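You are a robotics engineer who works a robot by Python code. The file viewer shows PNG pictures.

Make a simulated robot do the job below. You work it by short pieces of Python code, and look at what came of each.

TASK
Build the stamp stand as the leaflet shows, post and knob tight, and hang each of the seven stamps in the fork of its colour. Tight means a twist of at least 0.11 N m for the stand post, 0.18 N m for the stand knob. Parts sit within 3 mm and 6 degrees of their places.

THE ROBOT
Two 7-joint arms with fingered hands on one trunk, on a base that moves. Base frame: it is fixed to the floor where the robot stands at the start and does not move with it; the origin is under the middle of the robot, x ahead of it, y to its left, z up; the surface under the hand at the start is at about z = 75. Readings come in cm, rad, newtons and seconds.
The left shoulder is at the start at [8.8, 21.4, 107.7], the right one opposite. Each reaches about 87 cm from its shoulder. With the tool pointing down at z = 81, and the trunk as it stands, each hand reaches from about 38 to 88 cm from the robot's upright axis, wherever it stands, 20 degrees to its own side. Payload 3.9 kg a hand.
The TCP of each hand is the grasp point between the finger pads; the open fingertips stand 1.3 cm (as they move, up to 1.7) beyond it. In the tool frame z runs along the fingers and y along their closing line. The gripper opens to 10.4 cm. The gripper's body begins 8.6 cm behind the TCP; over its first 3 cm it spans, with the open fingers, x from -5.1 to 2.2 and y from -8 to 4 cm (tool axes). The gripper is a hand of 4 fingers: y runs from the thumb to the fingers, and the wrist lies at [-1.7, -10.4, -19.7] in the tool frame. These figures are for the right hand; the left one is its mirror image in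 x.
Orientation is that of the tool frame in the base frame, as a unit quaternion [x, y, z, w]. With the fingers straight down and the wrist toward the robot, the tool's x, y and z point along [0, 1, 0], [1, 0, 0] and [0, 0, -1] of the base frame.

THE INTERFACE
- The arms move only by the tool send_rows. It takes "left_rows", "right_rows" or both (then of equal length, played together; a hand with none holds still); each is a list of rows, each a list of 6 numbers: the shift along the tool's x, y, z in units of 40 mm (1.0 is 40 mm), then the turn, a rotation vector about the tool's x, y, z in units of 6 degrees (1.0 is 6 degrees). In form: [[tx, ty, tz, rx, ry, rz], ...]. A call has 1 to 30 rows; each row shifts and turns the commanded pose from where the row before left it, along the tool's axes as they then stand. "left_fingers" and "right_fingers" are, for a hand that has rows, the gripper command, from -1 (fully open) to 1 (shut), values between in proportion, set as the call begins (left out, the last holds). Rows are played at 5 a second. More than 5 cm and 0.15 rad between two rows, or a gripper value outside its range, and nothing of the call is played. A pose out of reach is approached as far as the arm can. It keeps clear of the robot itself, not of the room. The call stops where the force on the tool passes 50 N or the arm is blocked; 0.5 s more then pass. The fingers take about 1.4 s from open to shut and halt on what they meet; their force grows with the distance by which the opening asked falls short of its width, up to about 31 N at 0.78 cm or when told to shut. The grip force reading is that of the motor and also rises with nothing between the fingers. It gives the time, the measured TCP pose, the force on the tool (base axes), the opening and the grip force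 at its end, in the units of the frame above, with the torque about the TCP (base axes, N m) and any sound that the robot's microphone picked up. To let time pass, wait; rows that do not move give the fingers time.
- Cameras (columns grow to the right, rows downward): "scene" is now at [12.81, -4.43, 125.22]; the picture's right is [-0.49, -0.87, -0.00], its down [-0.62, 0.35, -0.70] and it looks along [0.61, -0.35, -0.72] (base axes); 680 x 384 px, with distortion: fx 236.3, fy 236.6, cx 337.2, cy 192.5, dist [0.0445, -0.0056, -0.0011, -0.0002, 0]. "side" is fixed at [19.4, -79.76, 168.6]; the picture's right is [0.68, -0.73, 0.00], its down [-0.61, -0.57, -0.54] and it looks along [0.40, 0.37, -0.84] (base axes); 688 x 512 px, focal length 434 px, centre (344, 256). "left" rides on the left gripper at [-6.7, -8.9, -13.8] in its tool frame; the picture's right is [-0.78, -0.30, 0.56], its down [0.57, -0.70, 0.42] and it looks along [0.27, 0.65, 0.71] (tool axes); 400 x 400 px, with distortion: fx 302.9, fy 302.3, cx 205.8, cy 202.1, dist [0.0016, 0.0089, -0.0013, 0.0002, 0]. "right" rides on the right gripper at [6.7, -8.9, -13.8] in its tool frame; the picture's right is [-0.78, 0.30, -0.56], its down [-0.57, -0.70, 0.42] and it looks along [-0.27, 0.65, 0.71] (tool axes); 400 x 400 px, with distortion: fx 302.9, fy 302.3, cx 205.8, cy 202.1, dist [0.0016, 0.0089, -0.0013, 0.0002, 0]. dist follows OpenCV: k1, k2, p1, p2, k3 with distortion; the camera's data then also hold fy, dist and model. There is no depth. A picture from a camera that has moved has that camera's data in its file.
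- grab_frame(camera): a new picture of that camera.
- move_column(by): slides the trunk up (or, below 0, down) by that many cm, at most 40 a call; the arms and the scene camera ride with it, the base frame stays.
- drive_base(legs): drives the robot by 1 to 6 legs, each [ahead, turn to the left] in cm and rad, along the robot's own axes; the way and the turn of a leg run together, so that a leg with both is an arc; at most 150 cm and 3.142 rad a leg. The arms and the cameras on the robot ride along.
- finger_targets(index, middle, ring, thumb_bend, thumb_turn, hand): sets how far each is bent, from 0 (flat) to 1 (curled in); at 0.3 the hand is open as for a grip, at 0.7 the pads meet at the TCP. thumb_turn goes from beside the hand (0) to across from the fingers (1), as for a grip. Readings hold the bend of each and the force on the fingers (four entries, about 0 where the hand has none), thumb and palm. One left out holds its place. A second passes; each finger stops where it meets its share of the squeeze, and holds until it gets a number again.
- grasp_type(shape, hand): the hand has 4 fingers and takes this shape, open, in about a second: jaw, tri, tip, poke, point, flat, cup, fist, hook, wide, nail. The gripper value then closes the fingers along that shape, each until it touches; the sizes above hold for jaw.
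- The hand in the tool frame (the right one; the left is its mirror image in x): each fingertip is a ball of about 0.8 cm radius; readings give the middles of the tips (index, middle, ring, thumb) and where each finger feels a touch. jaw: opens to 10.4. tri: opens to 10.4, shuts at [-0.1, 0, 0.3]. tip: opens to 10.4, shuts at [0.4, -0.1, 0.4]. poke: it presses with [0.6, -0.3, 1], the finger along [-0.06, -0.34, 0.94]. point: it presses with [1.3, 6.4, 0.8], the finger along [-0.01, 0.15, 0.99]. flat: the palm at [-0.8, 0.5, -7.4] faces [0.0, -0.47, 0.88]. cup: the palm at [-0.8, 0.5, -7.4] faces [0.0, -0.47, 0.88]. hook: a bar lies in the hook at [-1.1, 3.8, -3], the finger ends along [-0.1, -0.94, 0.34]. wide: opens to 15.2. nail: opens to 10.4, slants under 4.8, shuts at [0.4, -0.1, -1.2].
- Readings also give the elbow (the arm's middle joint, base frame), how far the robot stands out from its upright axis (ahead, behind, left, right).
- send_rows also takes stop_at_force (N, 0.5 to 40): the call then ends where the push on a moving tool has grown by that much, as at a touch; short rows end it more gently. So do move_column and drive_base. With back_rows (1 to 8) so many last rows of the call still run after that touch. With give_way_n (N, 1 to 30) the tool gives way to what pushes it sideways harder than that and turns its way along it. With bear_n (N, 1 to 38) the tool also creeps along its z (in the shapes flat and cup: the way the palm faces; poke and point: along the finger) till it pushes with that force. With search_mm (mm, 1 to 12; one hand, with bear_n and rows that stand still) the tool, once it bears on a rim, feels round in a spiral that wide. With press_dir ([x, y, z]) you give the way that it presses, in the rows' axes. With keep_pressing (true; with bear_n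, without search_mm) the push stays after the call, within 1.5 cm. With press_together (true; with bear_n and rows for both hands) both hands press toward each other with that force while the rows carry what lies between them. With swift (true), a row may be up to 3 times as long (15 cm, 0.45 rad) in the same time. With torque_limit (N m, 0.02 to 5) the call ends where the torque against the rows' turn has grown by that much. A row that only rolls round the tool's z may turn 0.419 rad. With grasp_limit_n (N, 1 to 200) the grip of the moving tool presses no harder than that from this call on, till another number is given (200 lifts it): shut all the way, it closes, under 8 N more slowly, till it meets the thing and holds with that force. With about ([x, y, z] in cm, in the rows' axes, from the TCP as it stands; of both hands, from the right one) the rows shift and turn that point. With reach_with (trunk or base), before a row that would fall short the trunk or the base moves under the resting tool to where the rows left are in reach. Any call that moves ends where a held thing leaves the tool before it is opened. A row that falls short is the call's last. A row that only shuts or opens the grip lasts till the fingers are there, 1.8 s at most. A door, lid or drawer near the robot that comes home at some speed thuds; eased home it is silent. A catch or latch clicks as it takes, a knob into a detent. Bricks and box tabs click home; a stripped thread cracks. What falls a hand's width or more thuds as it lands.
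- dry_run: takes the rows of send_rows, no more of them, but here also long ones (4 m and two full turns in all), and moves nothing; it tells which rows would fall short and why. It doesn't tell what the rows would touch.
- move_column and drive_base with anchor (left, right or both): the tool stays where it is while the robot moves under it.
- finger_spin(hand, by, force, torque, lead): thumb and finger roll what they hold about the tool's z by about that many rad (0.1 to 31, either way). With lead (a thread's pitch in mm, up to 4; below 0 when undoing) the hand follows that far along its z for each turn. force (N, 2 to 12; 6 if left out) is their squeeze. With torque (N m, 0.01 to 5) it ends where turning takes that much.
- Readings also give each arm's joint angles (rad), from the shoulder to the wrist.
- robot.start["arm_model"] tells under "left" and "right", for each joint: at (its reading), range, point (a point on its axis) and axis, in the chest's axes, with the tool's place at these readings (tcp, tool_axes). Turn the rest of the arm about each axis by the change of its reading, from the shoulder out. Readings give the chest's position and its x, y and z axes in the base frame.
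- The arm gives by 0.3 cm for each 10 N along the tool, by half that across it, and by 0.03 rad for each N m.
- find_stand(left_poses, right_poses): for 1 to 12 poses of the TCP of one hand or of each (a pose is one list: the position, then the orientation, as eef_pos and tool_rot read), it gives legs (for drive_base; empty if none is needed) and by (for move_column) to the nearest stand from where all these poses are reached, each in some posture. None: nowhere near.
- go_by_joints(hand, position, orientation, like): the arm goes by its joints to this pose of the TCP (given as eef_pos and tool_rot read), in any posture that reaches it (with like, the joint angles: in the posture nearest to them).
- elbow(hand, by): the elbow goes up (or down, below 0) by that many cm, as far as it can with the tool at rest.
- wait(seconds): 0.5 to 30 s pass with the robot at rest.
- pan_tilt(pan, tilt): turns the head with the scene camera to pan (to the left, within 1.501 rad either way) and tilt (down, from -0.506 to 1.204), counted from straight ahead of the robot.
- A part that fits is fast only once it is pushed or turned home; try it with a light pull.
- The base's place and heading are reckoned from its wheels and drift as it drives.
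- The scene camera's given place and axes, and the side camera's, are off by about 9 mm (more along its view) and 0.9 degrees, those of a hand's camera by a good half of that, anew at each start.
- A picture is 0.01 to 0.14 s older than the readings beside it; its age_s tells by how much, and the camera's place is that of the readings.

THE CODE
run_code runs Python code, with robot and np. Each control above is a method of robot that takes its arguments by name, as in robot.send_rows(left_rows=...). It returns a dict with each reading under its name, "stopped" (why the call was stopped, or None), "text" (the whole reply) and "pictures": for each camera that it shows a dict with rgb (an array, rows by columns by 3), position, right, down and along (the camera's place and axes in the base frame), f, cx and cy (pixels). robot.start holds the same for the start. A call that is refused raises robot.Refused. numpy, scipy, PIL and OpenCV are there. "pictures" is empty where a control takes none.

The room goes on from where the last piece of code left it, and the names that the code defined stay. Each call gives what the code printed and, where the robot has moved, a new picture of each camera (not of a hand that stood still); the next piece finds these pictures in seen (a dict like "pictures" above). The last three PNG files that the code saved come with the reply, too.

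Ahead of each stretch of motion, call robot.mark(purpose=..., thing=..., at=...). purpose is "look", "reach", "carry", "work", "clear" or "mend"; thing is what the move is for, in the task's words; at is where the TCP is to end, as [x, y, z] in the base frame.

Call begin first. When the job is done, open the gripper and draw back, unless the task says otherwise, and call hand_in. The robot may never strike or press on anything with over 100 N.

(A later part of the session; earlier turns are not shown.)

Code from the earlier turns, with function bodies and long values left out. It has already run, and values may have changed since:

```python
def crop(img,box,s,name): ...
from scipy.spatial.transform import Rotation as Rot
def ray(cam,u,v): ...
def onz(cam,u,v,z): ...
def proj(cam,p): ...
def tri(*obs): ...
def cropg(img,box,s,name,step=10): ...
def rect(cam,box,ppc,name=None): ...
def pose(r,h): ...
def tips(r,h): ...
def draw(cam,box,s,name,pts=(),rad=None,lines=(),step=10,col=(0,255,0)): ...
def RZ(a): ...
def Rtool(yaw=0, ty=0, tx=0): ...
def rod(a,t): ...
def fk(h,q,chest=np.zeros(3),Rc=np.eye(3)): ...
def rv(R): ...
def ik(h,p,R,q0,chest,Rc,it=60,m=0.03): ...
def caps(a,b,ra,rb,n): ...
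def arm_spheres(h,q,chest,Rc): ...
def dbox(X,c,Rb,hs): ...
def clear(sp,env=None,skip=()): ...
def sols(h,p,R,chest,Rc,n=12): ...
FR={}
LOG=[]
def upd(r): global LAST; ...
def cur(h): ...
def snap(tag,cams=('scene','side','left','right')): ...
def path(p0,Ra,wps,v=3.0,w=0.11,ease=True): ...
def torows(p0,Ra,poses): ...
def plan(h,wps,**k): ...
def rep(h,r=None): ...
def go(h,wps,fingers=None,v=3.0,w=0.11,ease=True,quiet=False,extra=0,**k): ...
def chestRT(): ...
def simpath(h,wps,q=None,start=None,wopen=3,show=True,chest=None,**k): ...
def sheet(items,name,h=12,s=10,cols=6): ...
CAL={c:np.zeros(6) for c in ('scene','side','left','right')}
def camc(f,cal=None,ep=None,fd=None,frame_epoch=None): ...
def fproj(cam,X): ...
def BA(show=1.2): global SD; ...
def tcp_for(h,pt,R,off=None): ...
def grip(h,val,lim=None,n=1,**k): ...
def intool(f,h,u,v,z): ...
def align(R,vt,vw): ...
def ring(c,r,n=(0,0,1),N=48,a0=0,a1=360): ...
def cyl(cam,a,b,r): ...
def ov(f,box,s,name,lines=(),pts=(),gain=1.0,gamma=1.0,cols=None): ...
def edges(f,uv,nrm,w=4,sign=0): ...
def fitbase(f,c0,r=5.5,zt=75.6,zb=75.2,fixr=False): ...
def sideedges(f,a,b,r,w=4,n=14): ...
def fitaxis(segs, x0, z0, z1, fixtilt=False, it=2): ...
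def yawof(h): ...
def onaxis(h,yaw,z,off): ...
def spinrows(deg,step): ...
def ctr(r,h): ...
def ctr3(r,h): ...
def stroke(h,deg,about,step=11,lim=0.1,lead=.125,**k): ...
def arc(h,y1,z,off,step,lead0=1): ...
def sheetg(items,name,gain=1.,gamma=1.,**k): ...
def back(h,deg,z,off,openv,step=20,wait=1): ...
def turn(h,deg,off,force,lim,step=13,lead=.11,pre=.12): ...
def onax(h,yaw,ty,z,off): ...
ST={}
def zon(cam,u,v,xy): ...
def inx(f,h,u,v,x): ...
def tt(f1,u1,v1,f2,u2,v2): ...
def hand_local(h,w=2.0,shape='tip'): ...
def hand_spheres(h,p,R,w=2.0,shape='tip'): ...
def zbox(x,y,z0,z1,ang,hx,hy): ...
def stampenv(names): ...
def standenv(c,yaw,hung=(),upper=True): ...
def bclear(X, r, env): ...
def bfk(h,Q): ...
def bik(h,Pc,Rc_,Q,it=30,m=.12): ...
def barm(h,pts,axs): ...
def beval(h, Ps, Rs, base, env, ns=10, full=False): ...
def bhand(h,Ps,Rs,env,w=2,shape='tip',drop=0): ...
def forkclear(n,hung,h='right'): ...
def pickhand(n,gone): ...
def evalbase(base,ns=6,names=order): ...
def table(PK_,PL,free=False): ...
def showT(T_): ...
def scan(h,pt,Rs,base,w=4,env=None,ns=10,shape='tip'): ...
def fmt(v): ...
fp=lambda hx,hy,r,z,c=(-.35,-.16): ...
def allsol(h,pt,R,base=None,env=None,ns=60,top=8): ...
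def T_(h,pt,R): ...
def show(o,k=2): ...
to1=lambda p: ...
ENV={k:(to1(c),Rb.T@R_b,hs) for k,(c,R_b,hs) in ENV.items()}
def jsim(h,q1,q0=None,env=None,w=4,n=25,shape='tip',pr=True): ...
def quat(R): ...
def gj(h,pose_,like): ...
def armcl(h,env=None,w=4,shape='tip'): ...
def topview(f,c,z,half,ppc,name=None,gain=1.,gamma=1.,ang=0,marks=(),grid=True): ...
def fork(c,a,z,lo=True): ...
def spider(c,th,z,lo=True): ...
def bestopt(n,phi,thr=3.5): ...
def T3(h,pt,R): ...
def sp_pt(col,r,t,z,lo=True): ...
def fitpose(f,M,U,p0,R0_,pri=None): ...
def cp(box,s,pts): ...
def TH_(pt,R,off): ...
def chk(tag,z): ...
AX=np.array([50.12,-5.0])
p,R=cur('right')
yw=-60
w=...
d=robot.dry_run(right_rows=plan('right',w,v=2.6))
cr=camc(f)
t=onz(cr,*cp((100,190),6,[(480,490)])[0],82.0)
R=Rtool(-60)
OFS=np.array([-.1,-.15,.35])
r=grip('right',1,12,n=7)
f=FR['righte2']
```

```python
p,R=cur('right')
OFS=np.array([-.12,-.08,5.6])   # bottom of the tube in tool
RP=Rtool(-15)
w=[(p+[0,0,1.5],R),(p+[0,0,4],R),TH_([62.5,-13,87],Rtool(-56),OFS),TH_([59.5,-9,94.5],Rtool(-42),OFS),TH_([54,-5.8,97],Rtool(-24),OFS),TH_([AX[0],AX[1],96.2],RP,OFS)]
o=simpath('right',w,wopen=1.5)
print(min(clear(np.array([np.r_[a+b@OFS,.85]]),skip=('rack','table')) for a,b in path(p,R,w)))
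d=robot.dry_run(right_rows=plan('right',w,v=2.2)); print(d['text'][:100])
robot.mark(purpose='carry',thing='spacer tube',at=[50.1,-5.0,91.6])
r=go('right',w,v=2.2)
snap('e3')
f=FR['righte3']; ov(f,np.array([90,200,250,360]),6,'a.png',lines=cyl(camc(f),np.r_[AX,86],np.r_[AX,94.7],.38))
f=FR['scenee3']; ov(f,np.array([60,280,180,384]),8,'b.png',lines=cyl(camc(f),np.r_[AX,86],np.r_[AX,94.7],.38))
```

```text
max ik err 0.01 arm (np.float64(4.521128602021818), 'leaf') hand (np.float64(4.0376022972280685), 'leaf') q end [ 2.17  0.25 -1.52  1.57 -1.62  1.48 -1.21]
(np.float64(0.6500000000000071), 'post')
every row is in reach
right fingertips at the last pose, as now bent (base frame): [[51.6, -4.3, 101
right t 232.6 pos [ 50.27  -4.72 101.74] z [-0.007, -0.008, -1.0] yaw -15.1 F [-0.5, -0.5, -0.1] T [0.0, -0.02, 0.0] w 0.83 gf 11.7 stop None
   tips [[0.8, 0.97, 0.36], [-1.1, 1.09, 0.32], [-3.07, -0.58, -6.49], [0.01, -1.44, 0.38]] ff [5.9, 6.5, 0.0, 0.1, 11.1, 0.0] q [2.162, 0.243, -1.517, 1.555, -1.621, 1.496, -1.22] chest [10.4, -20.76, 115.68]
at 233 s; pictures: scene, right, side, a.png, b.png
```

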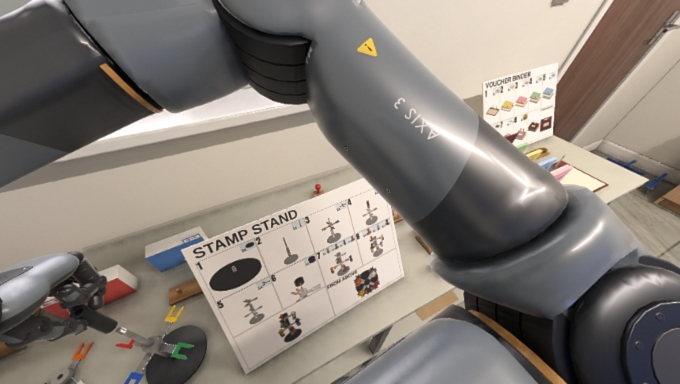

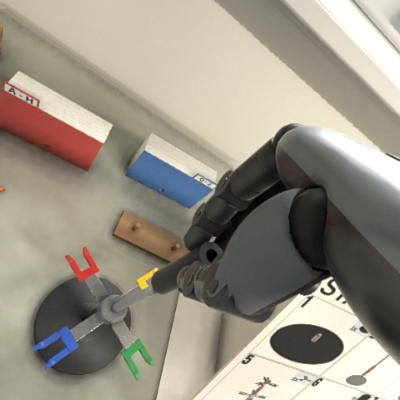

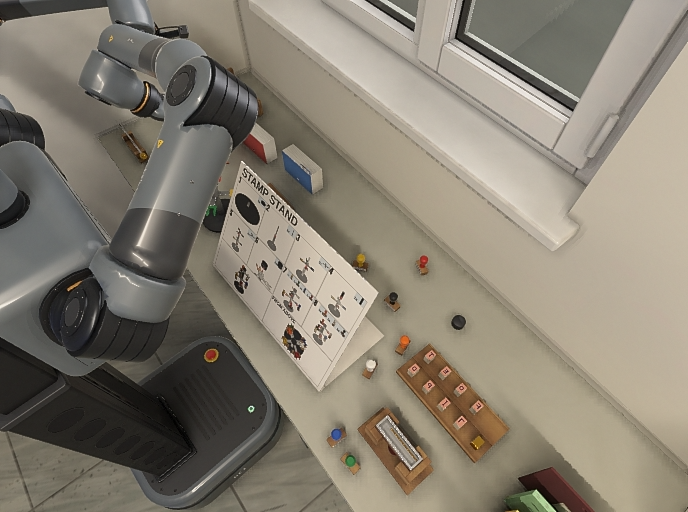

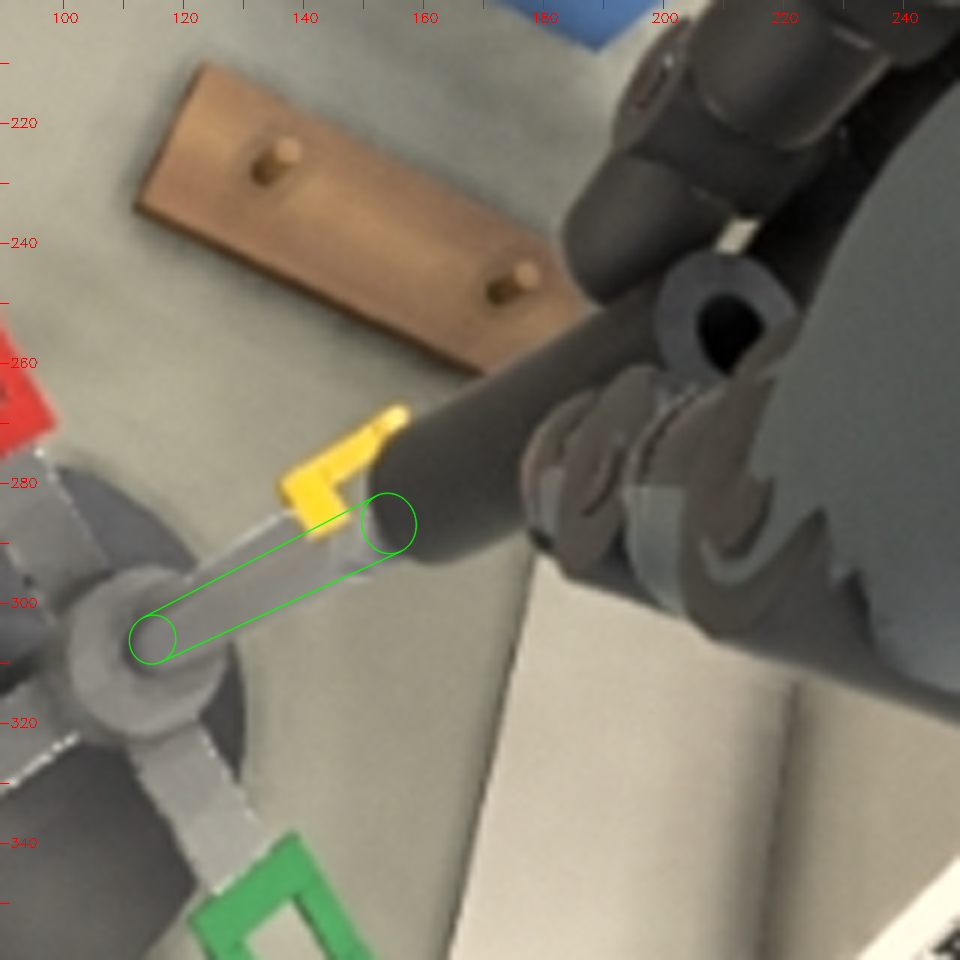

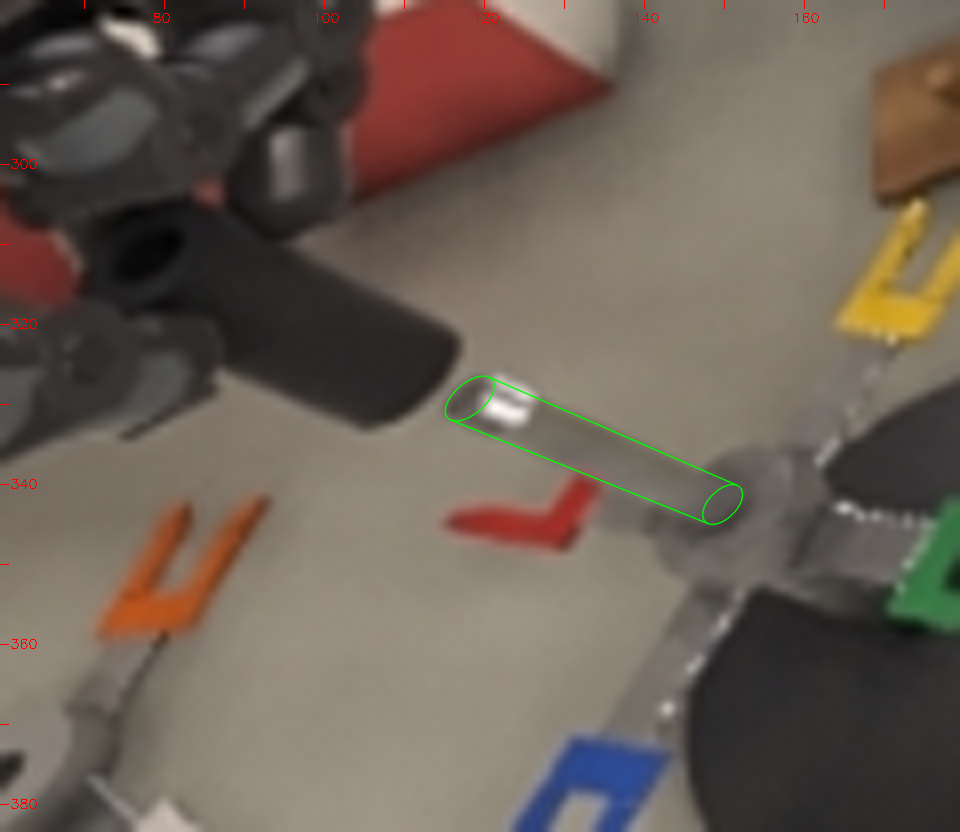

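```python
cr=camc(FR['righte3']); cs=camc(FR['scenee3'])
B,e=tri((cr,*cp((90,200),6,[(431,494)])[0]),(cs,*cp((60,280),8,[(410,385)])[0])); print('tube bottom',B,e)
T,e=tri((cr,*cp((90,200),6,[(730,330)])[0]),(cs,*cp((60,280),8,[(149,255)])[0])); print('tube top',T,e)
Hh,e=tri((cr,*cp((90,200),6,[(146,652)])[0]),(cs,*cp((60,280),8,[(722,505)])[0])); print('hub top',Hh,e)
ov(FR['righte3'],np.array([130,260,190,320]),15,'a.png',gamma=1.0,lines=cyl(cr,B,T,.85)+cyl(cr,Hh,np.r_[Hh[:2],94.7],.38))
ov(FR['scenee3'],np.array([95,305,155,355]),15,'b.png',lines=cyl(cs,B,T,.85)+cyl(cs,Hh,np.r_[Hh[:2],94.7],.38))
```

```text
tube bottom [50.11 -4.85 96.12] [0.03 0.03]
tube top [ 50.37  -4.9  102.45] [0.08 0.08]
hub top [49.99 -4.98 86.04] [0.1 0.1]
at 233 s; pictures: a.png, b.png
```

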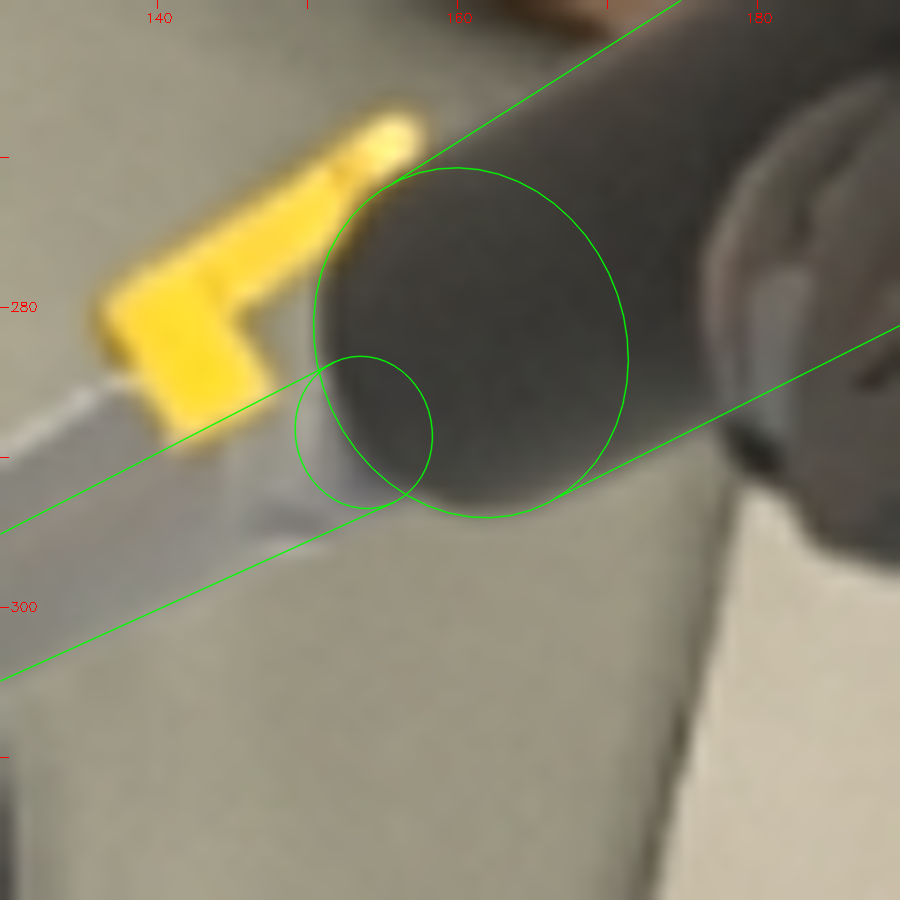

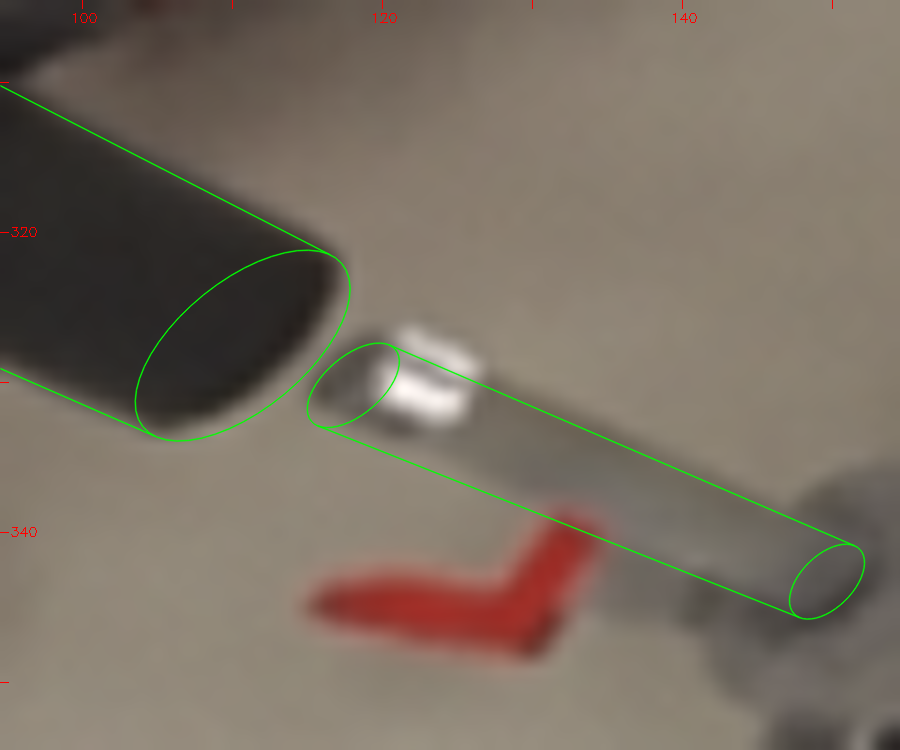

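```python
ub=fproj(cr,B)[0]+[.5,-.3]; us=fproj(cs,B)[0]+[-.9,-.6]
B2,e=tri((cr,*ub),(cs,*us)); print(B2,e)
P2,e=tri((cr,153.8,289.3),(cs,118.8,329.2)); print(P2,e)
p,R=cur('right')
dxy=np.r_[(P2-B2)[:2],0]; print(dxy)
ax=(T-B2)/np.linalg.norm(T-B2); print('tube axis',ax)
```

```text
[50.12 -4.83 96.29] [0.04 0.04]
[50.01 -5.05 94.67] [0.08 0.08]
[-0.11 -0.21  0.  ]
tube axis [ 0.04 -0.01  1.  ]
at 233 s; pictures: none, as the robot has not moved
```

```python
offB=R.T@(B2-p)
Rn=Rot.from_rotvec(np.cross([.033,-.008,1],[0,0,1])).as_matrix()@R
go('right',[TH_(B2+dxy+[0,0,-1.1],Rn,offB)],v=.5,quiet=True)
r=go('right',[TH_(B2+dxy+[0,0,-3.2],Rn,offB)],v=.3,ease=False,stop_at_force=3)
snap('e4')
cr=camc(FR['righte4']); cs=camc(FR['scenee4'])
ov(FR['righte4'],np.array([110,240,210,340]),9,'a.png')
ov(FR['scenee4'],np.array([95,305,155,355]),15,'b.png')
```

```text
right t 235.8 pos [49.93 -4.81 98.57] z [0.031, -0.017, -0.999] yaw -15.1 F [-0.1, -0.1, -0.1] T [-0.03, -0.04, -0.02] w 0.83 gf 12.2 stop None
   tips [[0.8, 0.97, 0.36], [-1.1, 1.09, 0.32], [-3.07, -0.58, -6.49], [0.01, -1.44, 0.38]] ff [6.1, 6.8, 0.0, 0.0, 10.8, 0.0] q [2.152, 0.19, -1.562, 1.58, -1.676, 1.471, -1.134] chest [10.41, -20.78, 115.68]
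at 236 s; pictures: scene, right, side, a.png, b.png
```

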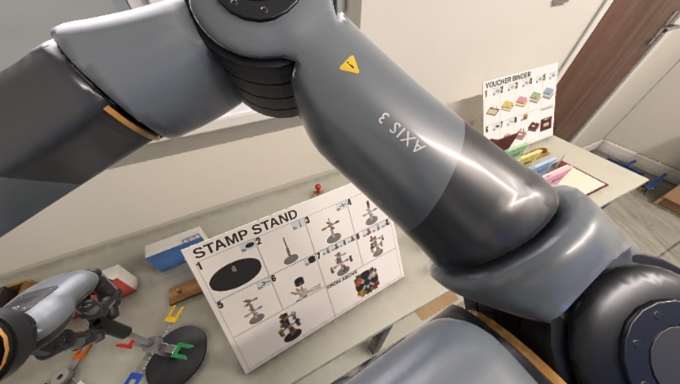

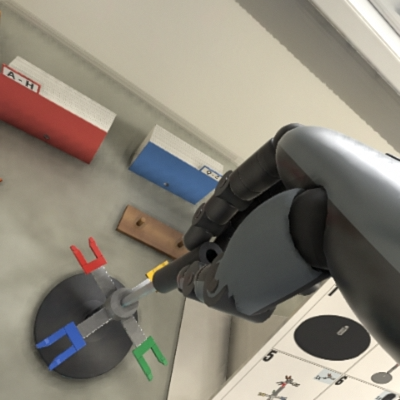

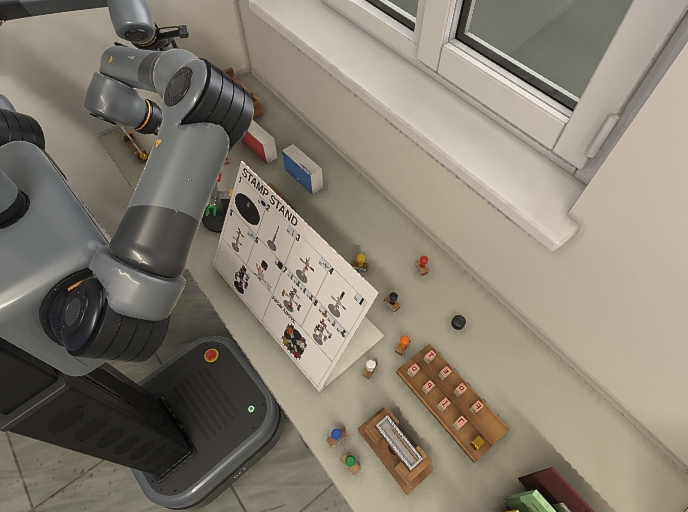

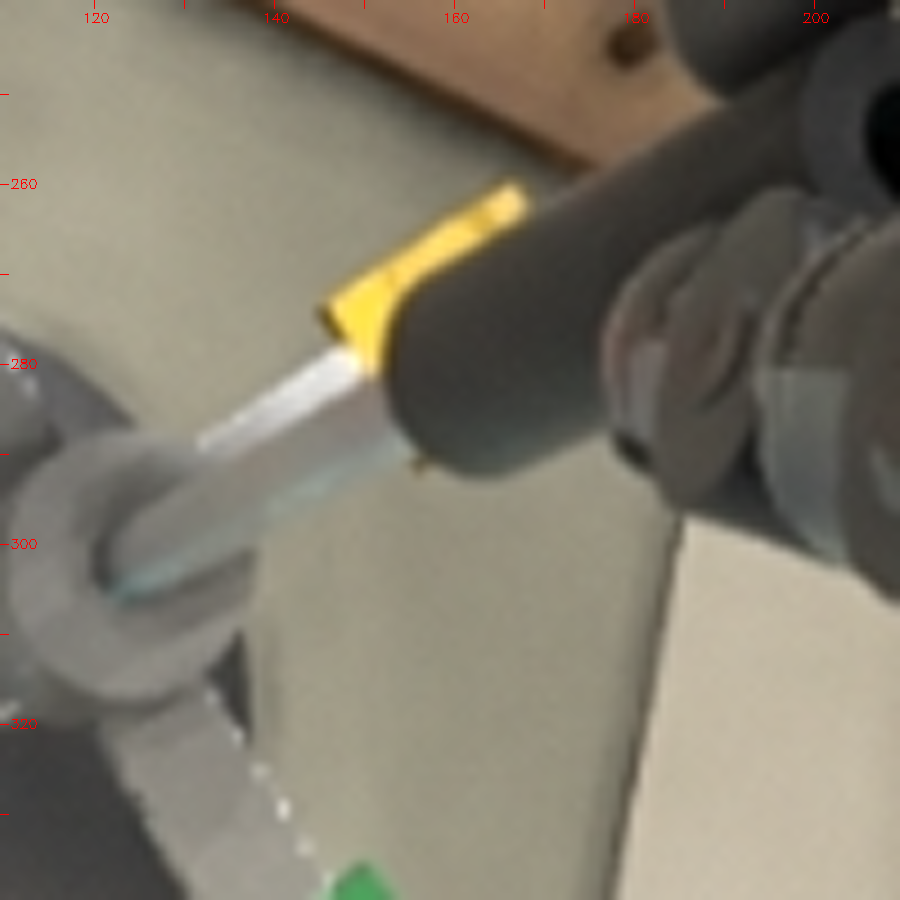

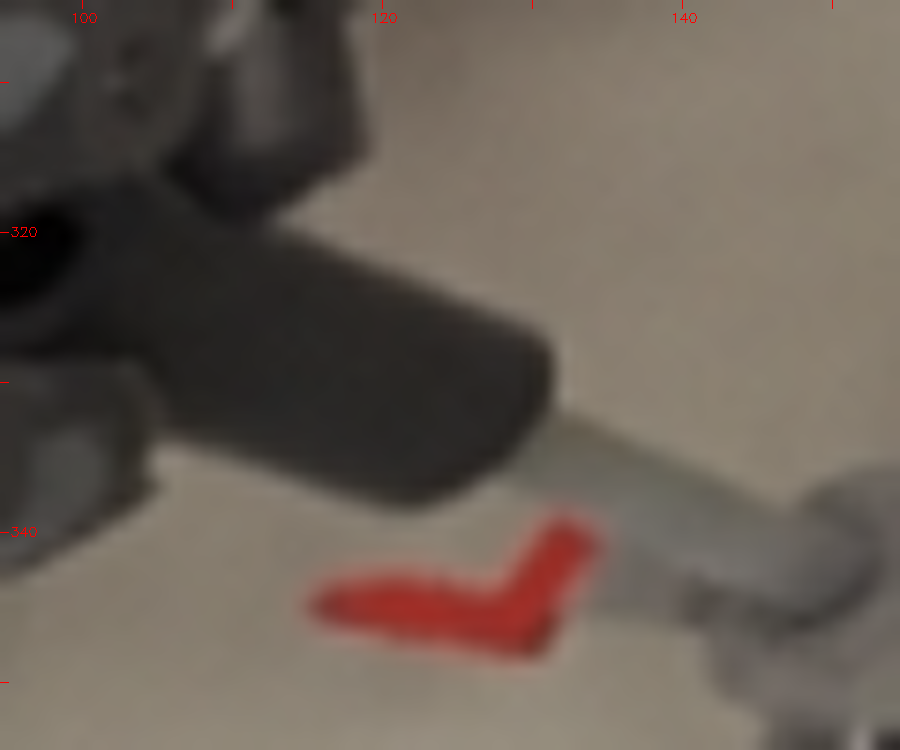

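```python
p,R=cur('right')
r=go('right',[(p+[0.03,-0.02,-7.3],R)],v=.5,ease=False,stop_at_force=4)
snap('e5')
ov(FR['righte5'],np.array([100,190,260,350]),6,'a.png')
ov(FR['scenee5'],np.array([95,305,185,375]),10,'b.png')
```

```text
right t 239.2 pos [50.03 -5.1  91.24] z [0.031, -0.014, -0.999] yaw -15.2 F [1.3, 0.6, 2.6] T [-0.01, -0.02, -0.02] w 0.98 gf 11.8 stop None
   tips [[0.79, 1.08, 0.38], [-1.05, 1.16, 0.34], [-3.07, -0.58, -6.49], [0.0, -1.33, 0.24]] ff [7.1, 6.9, 0.1, 0.0, 10.9, 0.1] q [2.07, 0.084, -1.663, 1.553, -1.766, 1.396, -1.037] chest [10.4, -20.76, 115.69]
at 239 s; pictures: scene, right, side, a.png, b.png
```

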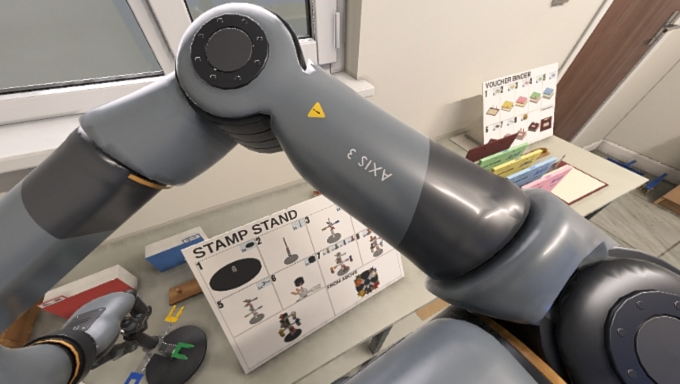

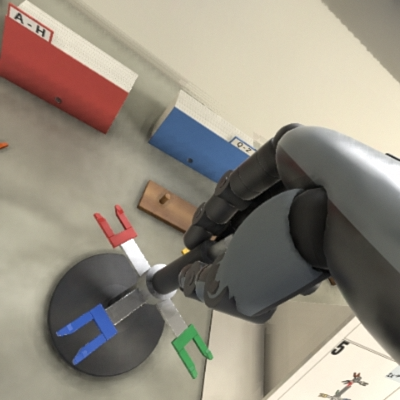

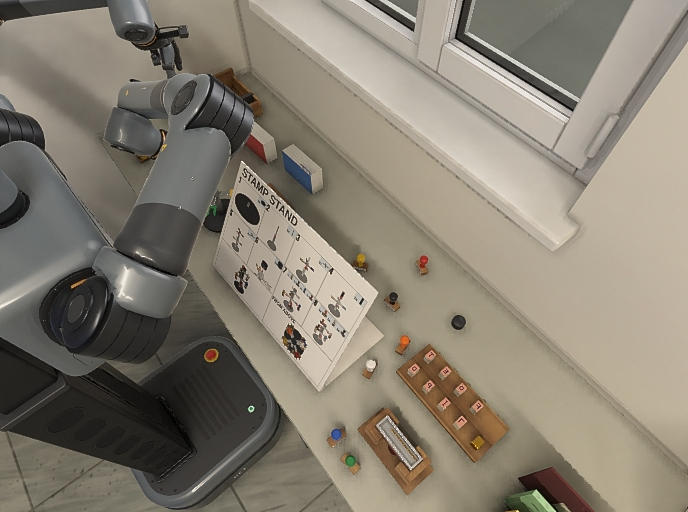

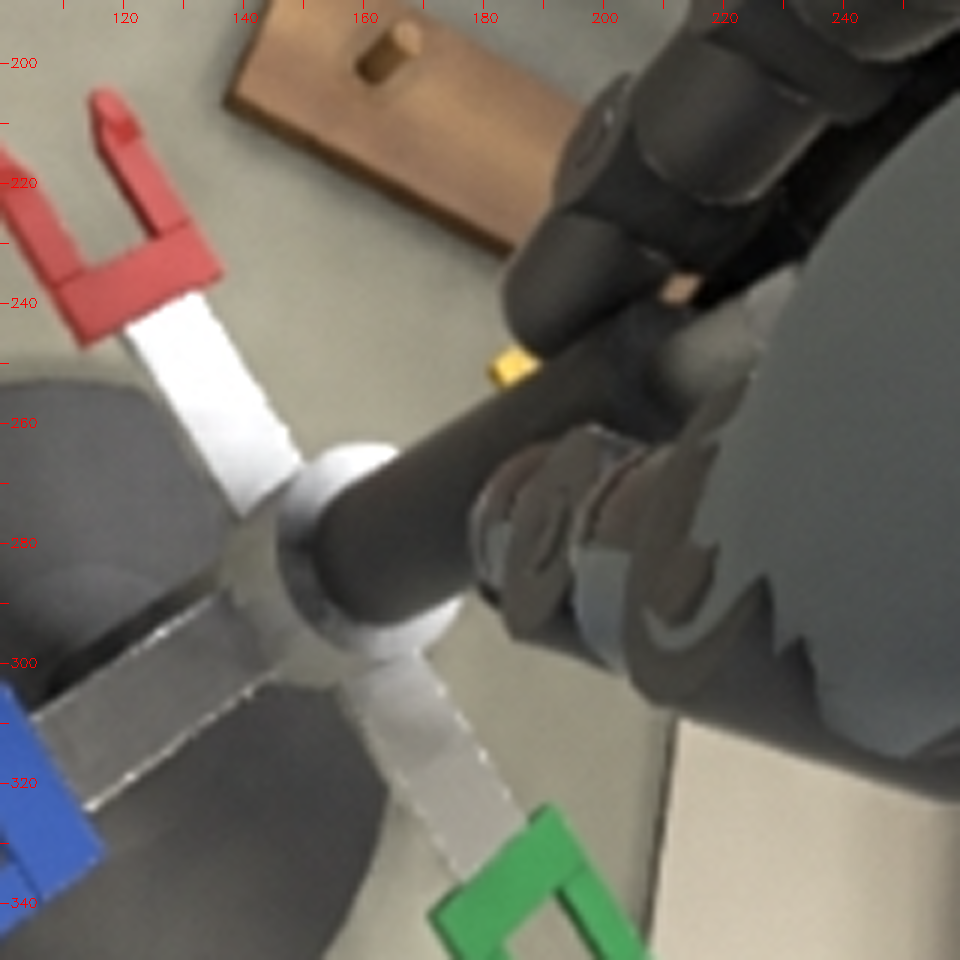

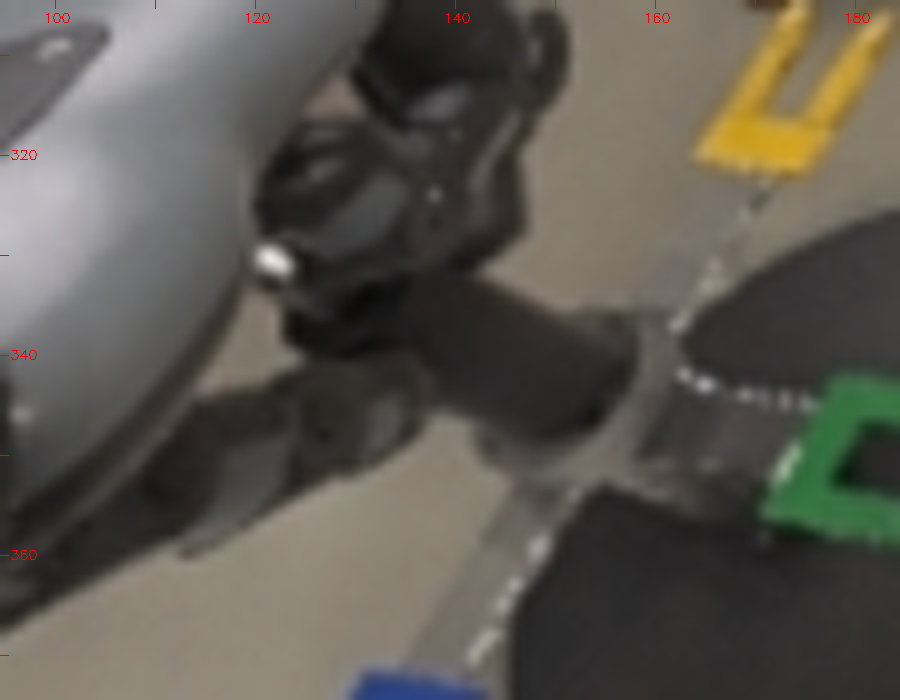

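```python
print(CAL)
S3=np.array([59.1,13.45,76.65])
ENV['tube']=zbox(AX[0],AX[1],86,92,0,.85,.85)
pl,Rl=cur('left')
for psi in (208,-32,88,148):
    print('psi',psi)
    y0=55
    w=[T3('left',[60,15,96],Rtool(y0+(psi-y0)*.45)),T3('left',[59.1,13.6,88],Rtool(y0+(psi-y0)*.9)),T3('left',[59.1,13.45,80],Rtool(psi)),T3('left',[59.1,13.45,76.2],Rtool(psi))]
    o=simpath('left',w,wopen=4.5)
    w2_=[T3('left',[59.1,13.45,82],Rtool(psi)),T3('left',[57,9,93],Rtool(psi-35)),T3('left',[53,0,99],Rtool(psi-75)),T3('left',[AX[0],AX[1],97.5],Rtool(psi-87)),T3('left',[AX[0],AX[1],93.2],Rtool(psi-87))]
    o2=simpath('left',w2_,q=o[-1][4],start=w[-1],wopen=2)
    print(np.array([x[4] for x in o+o2]).min(0),np.array([x[4] for x in o+o2]).max(0))
print([ (j['range']) for j in robot.start['arm_model']['left']['joints']] if 'joints' in robot.start['arm_model']['left'] else robot.start['arm_model']['left'])
```

```text
{'scene': array([ 0.78, -0.28, -1.14, -0.01, -0.  , -0.01]), 'side': array([ 0.25, -0.27,  0.6 , -0.  , -0.  ,  0.01]), 'left': array([-0.37, -0.54,  0.37, -0.  , -0.01, -0.  ]), 'right': array([ 0.46,  0.12, -0.62, -0.01, -0.  ,  0.01])}
psi 208
max ik err 0.02 arm (np.float64(6.128158898899747), 'redbox') hand (np.float64(5.421028202551676), 'redbox') q end [ 1.35  1.2  -2.19  1.15 -0.63  1.38  0.34]
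max ik err 0.02 arm (np.float64(4.760977559350943), 'leaf') hand (np.float64(0.45166046556369177), 'post') q end [ 1.91  1.08 -2.03  1.95 -1.2   1.67  0.08]
[ 1.35  1.08 -2.19  1.15 -1.95  1.38 -1.61] [ 2.2   1.95 -2.    2.04 -0.63  1.82  0.4 ]
psi -32
max ik err 4.39 arm (np.float64(12.110482638629787), 'table') hand (np.float64(7.077081434609127), 'redbox') q end [ 1.76  1.57 -2.54  1.83 -2.83 -0.1  -1.78]
max ik err 12.14 arm (np.float64(9.616950575007333), 'post') hand (np.float64(0.48203220533494884), 'post') q end [ 2.14  0.99 -2.54  1.78 -2.83 -1.09 -2.18]
[ 0.44  0.99 -2.54  1.45 -2.83 -1.41 -2.97] [ 2.21  2.19 -0.98  2.14 -1.56  1.44 -1.68]
psi 88
max ik err 0.01 arm (np.float64(5.51821685097017), 'spid2') hand (np.float64(5.423965508968615), 'spid2') q end [ 1.62  1.21 -2.25  1.72 -1.87  1.22 -0.59]
max ik err 1.46 arm (np.float64(5.891803729529924), 'post') hand (np.float64(0.5979806106377723), 'post') q end [ 2.47  1.49 -2.54  2.48 -2.04  0.91 -1.54]
[ 1.62  1.21 -2.54  1.72 -2.05  0.91 -1.82] [ 2.62  1.95 -2.15  2.48 -1.84  1.49 -0.59]
psi 148
max ik err 0.02 arm (np.float64(6.776786227276286), 'redbox') hand (np.float64(6.250450134773743), 'redbox') q end [ 1.48  1.11 -2.19  1.31 -1.21  1.43 -0.18]
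max ik err 0.01 arm (np.float64(7.597714267863191), 'redbox') hand (np.float64(0.48203220533494884), 'post') q end [ 2.05  1.16 -2.04  2.3  -1.7   1.54 -0.57]
[ 1.48  1.11 -2.19  1.31 -1.95  1.43 -1.6 ] [ 2.2   1.95 -2.    2.31 -1.21  1.7  -0.17]
{'at': [2.11237, 0.73391, -1.35472, 1.52507, -1.58022, 1.51756, -1.88234], 'range': [[-1.15192, 2.96706], [-0.40143, 2.56563], [-2.56563, 2.56563], [0.03491, 2.51327], [-2.86234, 2.86234], [-2.00713, 2.00713], [-3.00197, 3.00197]], 'point': [[6.99, 15.37, 0.01], [8.75, 21.4, 2.98], [15.49, 23.69, 7.93], [31.95, 26.15, 19.84], [37.24, 16.7, 23.07], [38.98, -7.22, 22.84], [42.29, -7.22, 18.44]], 'axis': [[0.0, -0.9554, -0.2954], [-0.5156, -0.2531, 0.8186], [-0.7774, -0.2635, -0.5711], [0.5808, 0.0477, -0.8126], [-0.2766, 0.9504, -0.142], [0.7601, 0.3068, 0.5729], [-0.6019, 0.0, 0.7986]], 'slides': [False, False, False, False, False, False, False], 'tcp': [49.42, -8.9, 3.18], 'tool_axes': [[-0.0002, 1.0, -0.0002], [1.0, 0.0002, 0.0001], [0.0001, -0.0002, -1.0]]}
at 239 s; pictures: none, as the robot has not moved
```

```python
for r_ in LOG:
    if 'right_eef_pos' in r_ and 60<r_['time']<178:
        R_=Rot.from_quat(r_['right_tool_rot']).as_matrix()
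        print(r_['time'],r_['right_eef_pos'],'%.0f'%np.degrees(np.arctan2(R_[1,1],R_[0,1])),r_['right_shape'],r_['right_grip_width'],np.round(r_['right_joint angles'],2),r_['right_wrist_torque'][2])
```

```text
61.2 [41.96, -43.5, 101.43] 0 jaw 10.35 [ 0.82  2.56 -1.01  2.01 -0.69  0.77  2.82] 0.0
66.5 [42.02, -43.44, 101.42] 0 jaw 10.35 [ 0.82  2.56 -1.01  2.01 -0.69  0.77  2.82] 0.01
67.7 [41.96, -43.5, 101.42] 0 jaw 10.35 [ 0.82  2.56 -1.01  2.01 -0.69  0.77  2.82] 0.0
70.0 [42.15, -43.59, 112.37] 0 jaw 10.35 [ 0.82  2.56 -1.01  2.01 -0.69  0.77  2.82] -0.02
74.4 [41.98, -43.58, 112.46] 0 jaw 10.35 [ 0.82  2.56 -1.01  2.02 -0.69  0.76  2.82] 0.01
82.0 [41.98, -43.57, 112.48] 0 jaw 10.35 [ 0.82  2.56 -1.01  2.02 -0.69  0.76  2.82] -0.02
87.3 [41.97, -43.61, 112.45] 0 jaw 10.35 [ 0.82  2.56 -1.01  2.01 -0.69  0.77  2.82] -0.03
94.4 [41.94, -43.53, 112.51] 0 jaw 10.35 [ 0.82  2.56 -1.01  2.02 -0.69  0.76  2.82] 0.02
99.8 [41.98, -43.58, 112.46] 0 jaw 10.35 [ 0.82  2.56 -1.01  2.02 -0.69  0.76  2.82] -0.01
106.9 [41.96, -43.57, 112.49] 0 jaw 10.35 [ 0.82  2.56 -1.01  2.01 -0.69  0.76  2.82] 0.01
108.2 [41.99, -43.55, 112.5] 0 jaw 10.35 [ 0.82  2.56 -1.01  2.01 -0.69  0.77  2.82] 0.01
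112.5 [42.04, -43.57, 112.47] 0 jaw 10.35 [ 0.82  2.56 -1.    2.01 -0.68  0.77  2.82] 0.02
119.9 [42.17, -43.55, 112.49] 0 jaw 10.35 [ 0.82  2.56 -1.01  2.01 -0.69  0.76  2.82] 0.0
125.0 [42.1, -43.61, 112.4] 0 jaw 10.35 [ 0.82  2.56 -1.01  2.01 -0.69  0.77  2.82] 0.02
132.1 [42.12, -43.57, 112.66] 0 jaw 10.35 [ 0.82  2.56 -1.01  2.01 -0.69  0.76  2.82] -0.01
133.8 [42.07, -43.48, 112.62] 0 jaw 10.35 [ 0.82  2.56 -1.01  2.01 -0.69  0.77  2.82] -0.03
137.3 [42.08, -43.47, 112.61] 0 jaw 10.35 [ 0.82  2.56 -1.01  2.01 -0.69  0.77  2.82] -0.04
139.8 [42.1, -43.49, 112.61] 0 jaw 10.35 [ 0.82  2.56 -1.01  2.01 -0.69  0.77  2.82] 0.02
147.2 [41.97, -43.53, 112.51] 0 jaw 10.35 [ 0.82  2.56 -1.01  2.01 -0.69  0.77  2.82] -0.01
152.0 [42.06, -43.5, 112.41] 0 jaw 10.35 [ 0.82  2.56 -1.01  2.01 -0.69  0.77  2.82] 0.01
159.9 [48.3, -67.95, 112.45] -5 jaw 10.39 [ 0.82  2.56 -1.01  2.01 -0.68  0.76  2.82] -0.01
163.2 [48.31, -67.92, 112.44] -5 jaw 10.39 [ 0.82  2.56 -1.01  2.02 -0.68  0.76  2.82] -0.02
164.1 [48.29, -67.91, 112.46] -5 tip 9.83 [ 0.82  2.56 -1.01  2.02 -0.68  0.76  2.82] -0.01
169.2 [66.03, -32.45, 108.1] -15 tip 9.81 [ 2.46  1.18 -2.35  1.91 -1.37  0.52 -1.76] -0.02
171.9 [73.78, -29.0, 86.12] -12 tip 4.5 [ 1.85  0.74 -2.16  1.49 -1.96  0.32 -1.29] -0.01
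173.5 [73.24, -29.13, 78.78] -12 tip 4.5 [ 1.62  0.7  -2.03  1.43 -2.31  0.39 -1.08] 0.0
175.5 [65.65, -33.93, 79.53] 21 tip 4.5 [ 1.83  0.77 -2.39  1.55 -2.32 -0.17 -1.38] 0.0
177.5 [65.52, -34.33, 76.6] 21 tip 3.89 [ 1.74  0.75 -2.36  1.49 -2.33 -0.18 -1.41] 0.02
at 239 s; pictures: none, as the robot has not moved
```

```python
for r_ in LOG:
    if 'left_eef_pos' in r_ and 60<r_['time']<160:
        R_=Rot.from_quat(r_['left_tool_rot']).as_matrix()
        print(r_['time'],r_['left_eef_pos'],'%.0f'%np.degrees(np.arctan2(R_[1,1],R_[0,1])),r_['left_shape'],r_['left_grip_width'],np.round(r_['left_joint angles'],2),r_['left_wrist_torque'][2])
for sgn in (1,-1):
    w=[T3('right',[AX[0],AX[1],95],Rtool(-15+sgn*a)) for a in range(0,361,30)]
    o=simpath('right',w,wopen=4.5,w=.26,ease=False)
    for x,(a,b) in list(zip(o,path(*cur('right'),w,w=.26,ease=False)))[::2]:
        print('%.0f'%np.degrees(np.arctan2(b[1,1],b[0,1])),x[4],'%.2f'%x[1],'arm %.1f %s'%x[2],'hand %.1f %s'%clear(hand_spheres('right',a,b,4.5),skip=('post','tube')))
```

```text
61.2 [50.14, -6.26, 92.69] 145 tri 2.61 [ 2.08  0.13 -2.22  0.71 -0.44  2.01  0.08] -0.01
66.5 [49.34, -5.84, 92.45] -50 tri 0.0 [ 2.    0.96 -1.76  1.8  -1.31  0.7  -2.8 ] 0.02
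67.7 [49.32, -5.87, 92.6] -50 tri 2.74 [ 2.    0.96 -1.76  1.8  -1.31  0.71 -2.8 ] 0.0
70.0 [49.35, -5.91, 92.65] -50 tri 2.76 [ 1.92  0.83 -1.92  1.79 -1.55  0.5  -2.6 ] -0.01
74.4 [49.43, -5.7, 92.78] -75 tri 2.76 [ 1.81  0.87 -1.96  1.71 -0.82  0.44  2.53] -0.03
82.0 [49.23, -5.68, 92.61] -50 tri 0.01 [ 1.89  0.85 -1.89  1.8  -1.56  0.5  -2.62] 0.01
87.3 [49.46, -5.86, 92.56] -74 tri 2.61 [ 1.76  0.88 -1.9   1.7  -0.91  0.47  2.59] 0.01
94.4 [49.29, -5.95, 92.38] -50 tri 0.0 [ 1.88  0.84 -1.88  1.8  -1.59  0.49 -2.58] -0.01
99.8 [49.64, -5.67, 92.56] -74 tri 2.65 [ 1.77  0.87 -1.91  1.7  -0.89  0.47  2.58] 0.0
106.9 [49.38, -5.75, 92.34] -49 tri 0.0 [ 1.86  0.85 -1.87  1.79 -1.57  0.51 -2.62] 0.0
108.2 [49.46, -5.85, 92.26] -49 tri 2.97 [ 1.86  0.85 -1.87  1.79 -1.57  0.51 -2.61] -0.01
112.5 [49.47, -5.9, 92.5] -74 tri 2.85 [ 1.77  0.87 -1.9   1.7  -0.92  0.47  2.62] 0.01
119.9 [49.42, -5.94, 92.47] -49 tri 0.11 [ 1.87  0.84 -1.87  1.79 -1.6   0.52 -2.57] 0.02
125.0 [49.58, -6.01, 92.4] -74 tri 2.56 [ 1.72  0.88 -1.84  1.69 -0.98  0.5   2.65] -0.01
132.1 [49.45, -5.92, 92.26] -49 tri 0.01 [ 1.85  0.85 -1.85  1.79 -1.61  0.52 -2.58] 0.05
133.8 [49.57, -6.06, 92.26] -49 tri 2.93 [ 1.85  0.85 -1.85  1.79 -1.61  0.52 -2.58] -0.04
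137.3 [49.95, -5.42, 82.04] 12 tri 4.39 [ 1.29  0.83 -1.59  1.99 -2.8   0.9  -0.73] 0.0
139.8 [49.98, -5.43, 82.01] 12 tri 1.26 [ 1.29  0.83 -1.59  1.99 -2.8   0.91 -0.73] 0.04
147.2 [50.07, -5.46, 81.93] -27 tri 1.16 [ 1.66  0.77 -2.02  1.68 -2.62 -0.04 -1.03] 0.22
152.0 [53.16, 3.25, 106.87] -6 tri 4.66 [ 2.32  1.03 -2.03  1.85 -1.46  0.9  -2.  ] 0.0
159.9 [63.68, -22.33, 106.84] -11 tri 4.66 [ 2.32  1.03 -2.03  1.85 -1.46  0.9  -2.  ] 0.01
max ik err 41.80 arm (np.float64(6.587149532594298), 'leaf') hand (np.float64(1.710215271887315), 'post') q end [ 2.94 -0.37 -2.04  1.04 -2.83 -1.73 -2.97]
-15 [ 2.1   0.15 -1.61  1.57 -1.72  1.41 -1.1 ] 0.00 arm 12.9 post hand 6.9 leaf
8 [ 2.07  0.3  -1.6   1.73 -1.83  1.19 -1.4 ] 0.00 arm 12.5 leaf hand 7.8 leaf
38 [ 1.98  0.46 -1.61  1.81 -1.85  0.87 -1.91] 0.01 arm 9.6 leaf hand 8.1 leaf
67 [ 1.82  0.55 -1.61  1.75 -1.53  0.63 -2.77] 0.00 arm 7.1 leaf hand 6.2 leaf
96 [ 1.68  0.92 -1.41  1.86 -1.77  0.7  -2.97] 21.12 arm 10.8 leaf hand 5.6 leaf
126 [ 2.58 -0.06 -2.37  1.34 -2.32 -1.05 -1.93] 0.00 arm 7.5 leaf hand 6.9 leaf
155 [ 2.46 -0.15 -2.33  1.09 -2.56 -1.35 -2.15] 0.00 arm 10.1 leaf hand 7.0 leaf
-176 [ 2.39 -0.28 -2.28  0.86 -2.79 -1.63 -2.42] 0.00 arm 13.0 leaf hand 9.3 spid2
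-147 [ 2.52 -0.37 -2.33  0.88 -2.83 -1.7  -2.88] 1.55 arm 13.4 post hand 8.1 leaf
-117 [ 2.73 -0.37 -2.25  1.03 -2.83 -1.62 -2.97] 8.67 arm 14.8 post hand 6.7 leaf
-88 [ 2.94 -0.37 -2.11  1.22 -2.83 -1.49 -2.97] 17.98 arm 14.6 post hand 6.5 leaf
-59 [ 2.94 -0.37 -1.96  1.28 -2.83 -1.53 -2.97] 28.95 arm 14.5 post hand 7.0 leaf
-30 [ 2.94 -0.37 -2.06  1.06 -2.83 -1.67 -2.97] 36.94 arm 19.7 post hand 6.6 leaf
max ik err 0.02 arm (np.float64(6.250952843082809), 'leaf') hand (np.float64(1.7116231045841876), 'post') q end [ 2.88 -0.04 -1.97  1.92  2.03 -0.71  2.28]
-15 [ 2.1   0.15 -1.61  1.57 -1.72  1.41 -1.1 ] 0.00 arm 12.9 post hand 6.9 leaf
-38 [ 2.09  0.04 -1.61  1.37 -1.57  1.62 -0.87] 0.00 arm 13.3 post hand 6.5 leaf
-68 [ 2.05 -0.1  -1.62  1.08 -1.39  1.82 -0.58] 0.00 arm 13.3 post hand 7.4 leaf
-97 [ 1.97 -0.2  -1.64  0.8  -1.22  1.97 -0.26] 0.00 arm 13.3 post hand 6.4 leaf
-126 [ 1.95 -0.22 -1.78  0.64 -0.87  1.97  0.1 ] 0.00 arm 13.3 post hand 7.1 leaf
-156 [ 1.84 -0.13 -1.73  0.67 -0.72  1.88  0.57] 0.01 arm 11.1 leaf hand 8.6 leaf
175 [ 1.76  0.06 -1.67  0.9  -0.63  1.62  1.04] 0.01 arm 10.2 leaf hand 9.1 leaf
146 [ 1.72  0.27 -1.65  1.19 -0.61  1.25  1.48] 0.00 arm 9.3 leaf hand 6.6 leaf
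117 [ 1.75  0.45 -1.7   1.47 -0.65  0.85  1.95] 0.01 arm 6.9 leaf hand 6.4 leaf
87 [ 1.96  0.53 -1.88  1.7  -0.73  0.44  2.54] 0.00 arm 6.3 leaf hand 5.6 leaf
58 [ 2.47  0.36 -2.24  1.89 -0.36  0.03  2.97] 0.00 arm 7.8 leaf hand 6.7 leaf
29 [ 2.86  0.1  -2.32  2.05  0.45 -0.1   2.97] 0.00 arm 10.4 leaf hand 8.4 leaf
-0 [ 2.94 -0.01 -2.05  2.03  1.82 -0.48  2.26] 0.00 arm 13.3 leaf hand 7.6 leaf
at 239 s; pictures: none, as the robot has not moved
```

```python
KN=np.array([67.6,-69.6,76.5])
SE=stampenv(ST.keys())
for yw in (-90,-60,-30,0,30,60):
    print('yaw',yw); allsol('right',[KN[0],KN[1],76.1],Rtool(yw),env=SE,top=4)
```

```text
yaw -90
   5.6 [ 1.29  1.04 -1.77  1.06 -1.93  1.22 -1.17] elbow [ 38. -64. 116.]
   5.6 [ 1.6   0.87 -2.45  1.04 -1.44  0.96 -1.14] elbow [ 41. -59. 120.]
   4.0 [ 0.98  1.04 -1.2   1.1  -2.28  1.41 -1.27] elbow [ 35. -66. 110.]
   3.0 [ 0.76  0.96 -0.77  1.13 -2.56  1.53 -1.39] elbow [ 33. -65. 106.]
yaw -60
   6.8 [ 1.65  1.02 -2.45  1.24 -1.75  0.65 -1.35] elbow [ 39. -62. 123.]
   6.2 [ 1.39  1.18 -1.95  1.27 -2.01  0.85 -1.44] elbow [ 35. -66. 119.]
   5.8 [ 1.17  1.23 -1.6   1.29 -2.15  0.96 -1.52] elbow [ 33. -68. 116.]
   5.5 [ 0.93  1.22 -1.24  1.3  -2.29  1.07 -1.61] elbow [ 31. -69. 112.]
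yaw -30
   7.0 [ 0.32  1.   -0.28  1.34 -2.44  0.96 -2.55] elbow [ 24. -68. 101.]
   7.0 [ 0.54  1.23 -0.74  1.32 -2.24  0.8  -2.34] elbow [ 26. -70. 108.]
   7.0 [ 0.79  1.32 -1.14  1.32 -2.12  0.69 -2.21] elbow [ 28. -70. 112.]
   7.0 [ 1.11  1.35 -1.6   1.32 -2.02  0.57 -2.09] elbow [ 30. -69. 116.]
yaw 0
   10.7 [ 1.2   1.36 -2.    1.27 -0.48  0.16  2.4 ] elbow [ 30. -70. 117.]
   10.7 [ 1.05  1.37 -1.74  1.21 -0.83  0.25  2.64] elbow [ 29. -70. 115.]
   10.7 [ 0.74  1.33 -1.22  1.17 -1.26  0.42  2.85] elbow [ 27. -71. 112.]
   10.7 [ 1.31  1.34 -2.18  1.36  0.01  0.07  1.98] elbow [ 31. -69. 118.]
yaw 30
   12.8 [ 1.05  1.27 -1.82  1.04 -0.15  0.58  1.61] elbow [ 31. -69. 114.]
   12.8 [ 0.84  1.25 -1.43  0.96 -0.51  0.66  1.78] elbow [ 29. -69. 111.]
   12.4 [ 1.26  1.25 -2.19  1.11  0.23  0.54  1.39] elbow [ 33. -68. 116.]
   11.4 [ 0.59  1.12 -0.82  0.88 -1.05  0.83  1.95] elbow [ 28. -68. 106.]
yaw 60
   9.4 [ 1.12  0.99 -2.14  0.55  0.14  1.13  1.13] elbow [ 36. -64. 110.]
   9.2 [ 1.    0.97 -1.76  0.45 -0.2   1.18  1.21] elbow [ 35. -64. 108.]
   6.5 [ 0.71  0.84 -0.35  0.8   1.57 -1.37 -1.4 ] elbow [ 34. -64. 104.]
   6.3 [ 0.82  0.97 -0.77  0.78  1.95 -1.23 -1.44] elbow [ 34. -65. 107.]
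at 239 s; pictures: none, as the robot has not moved
```

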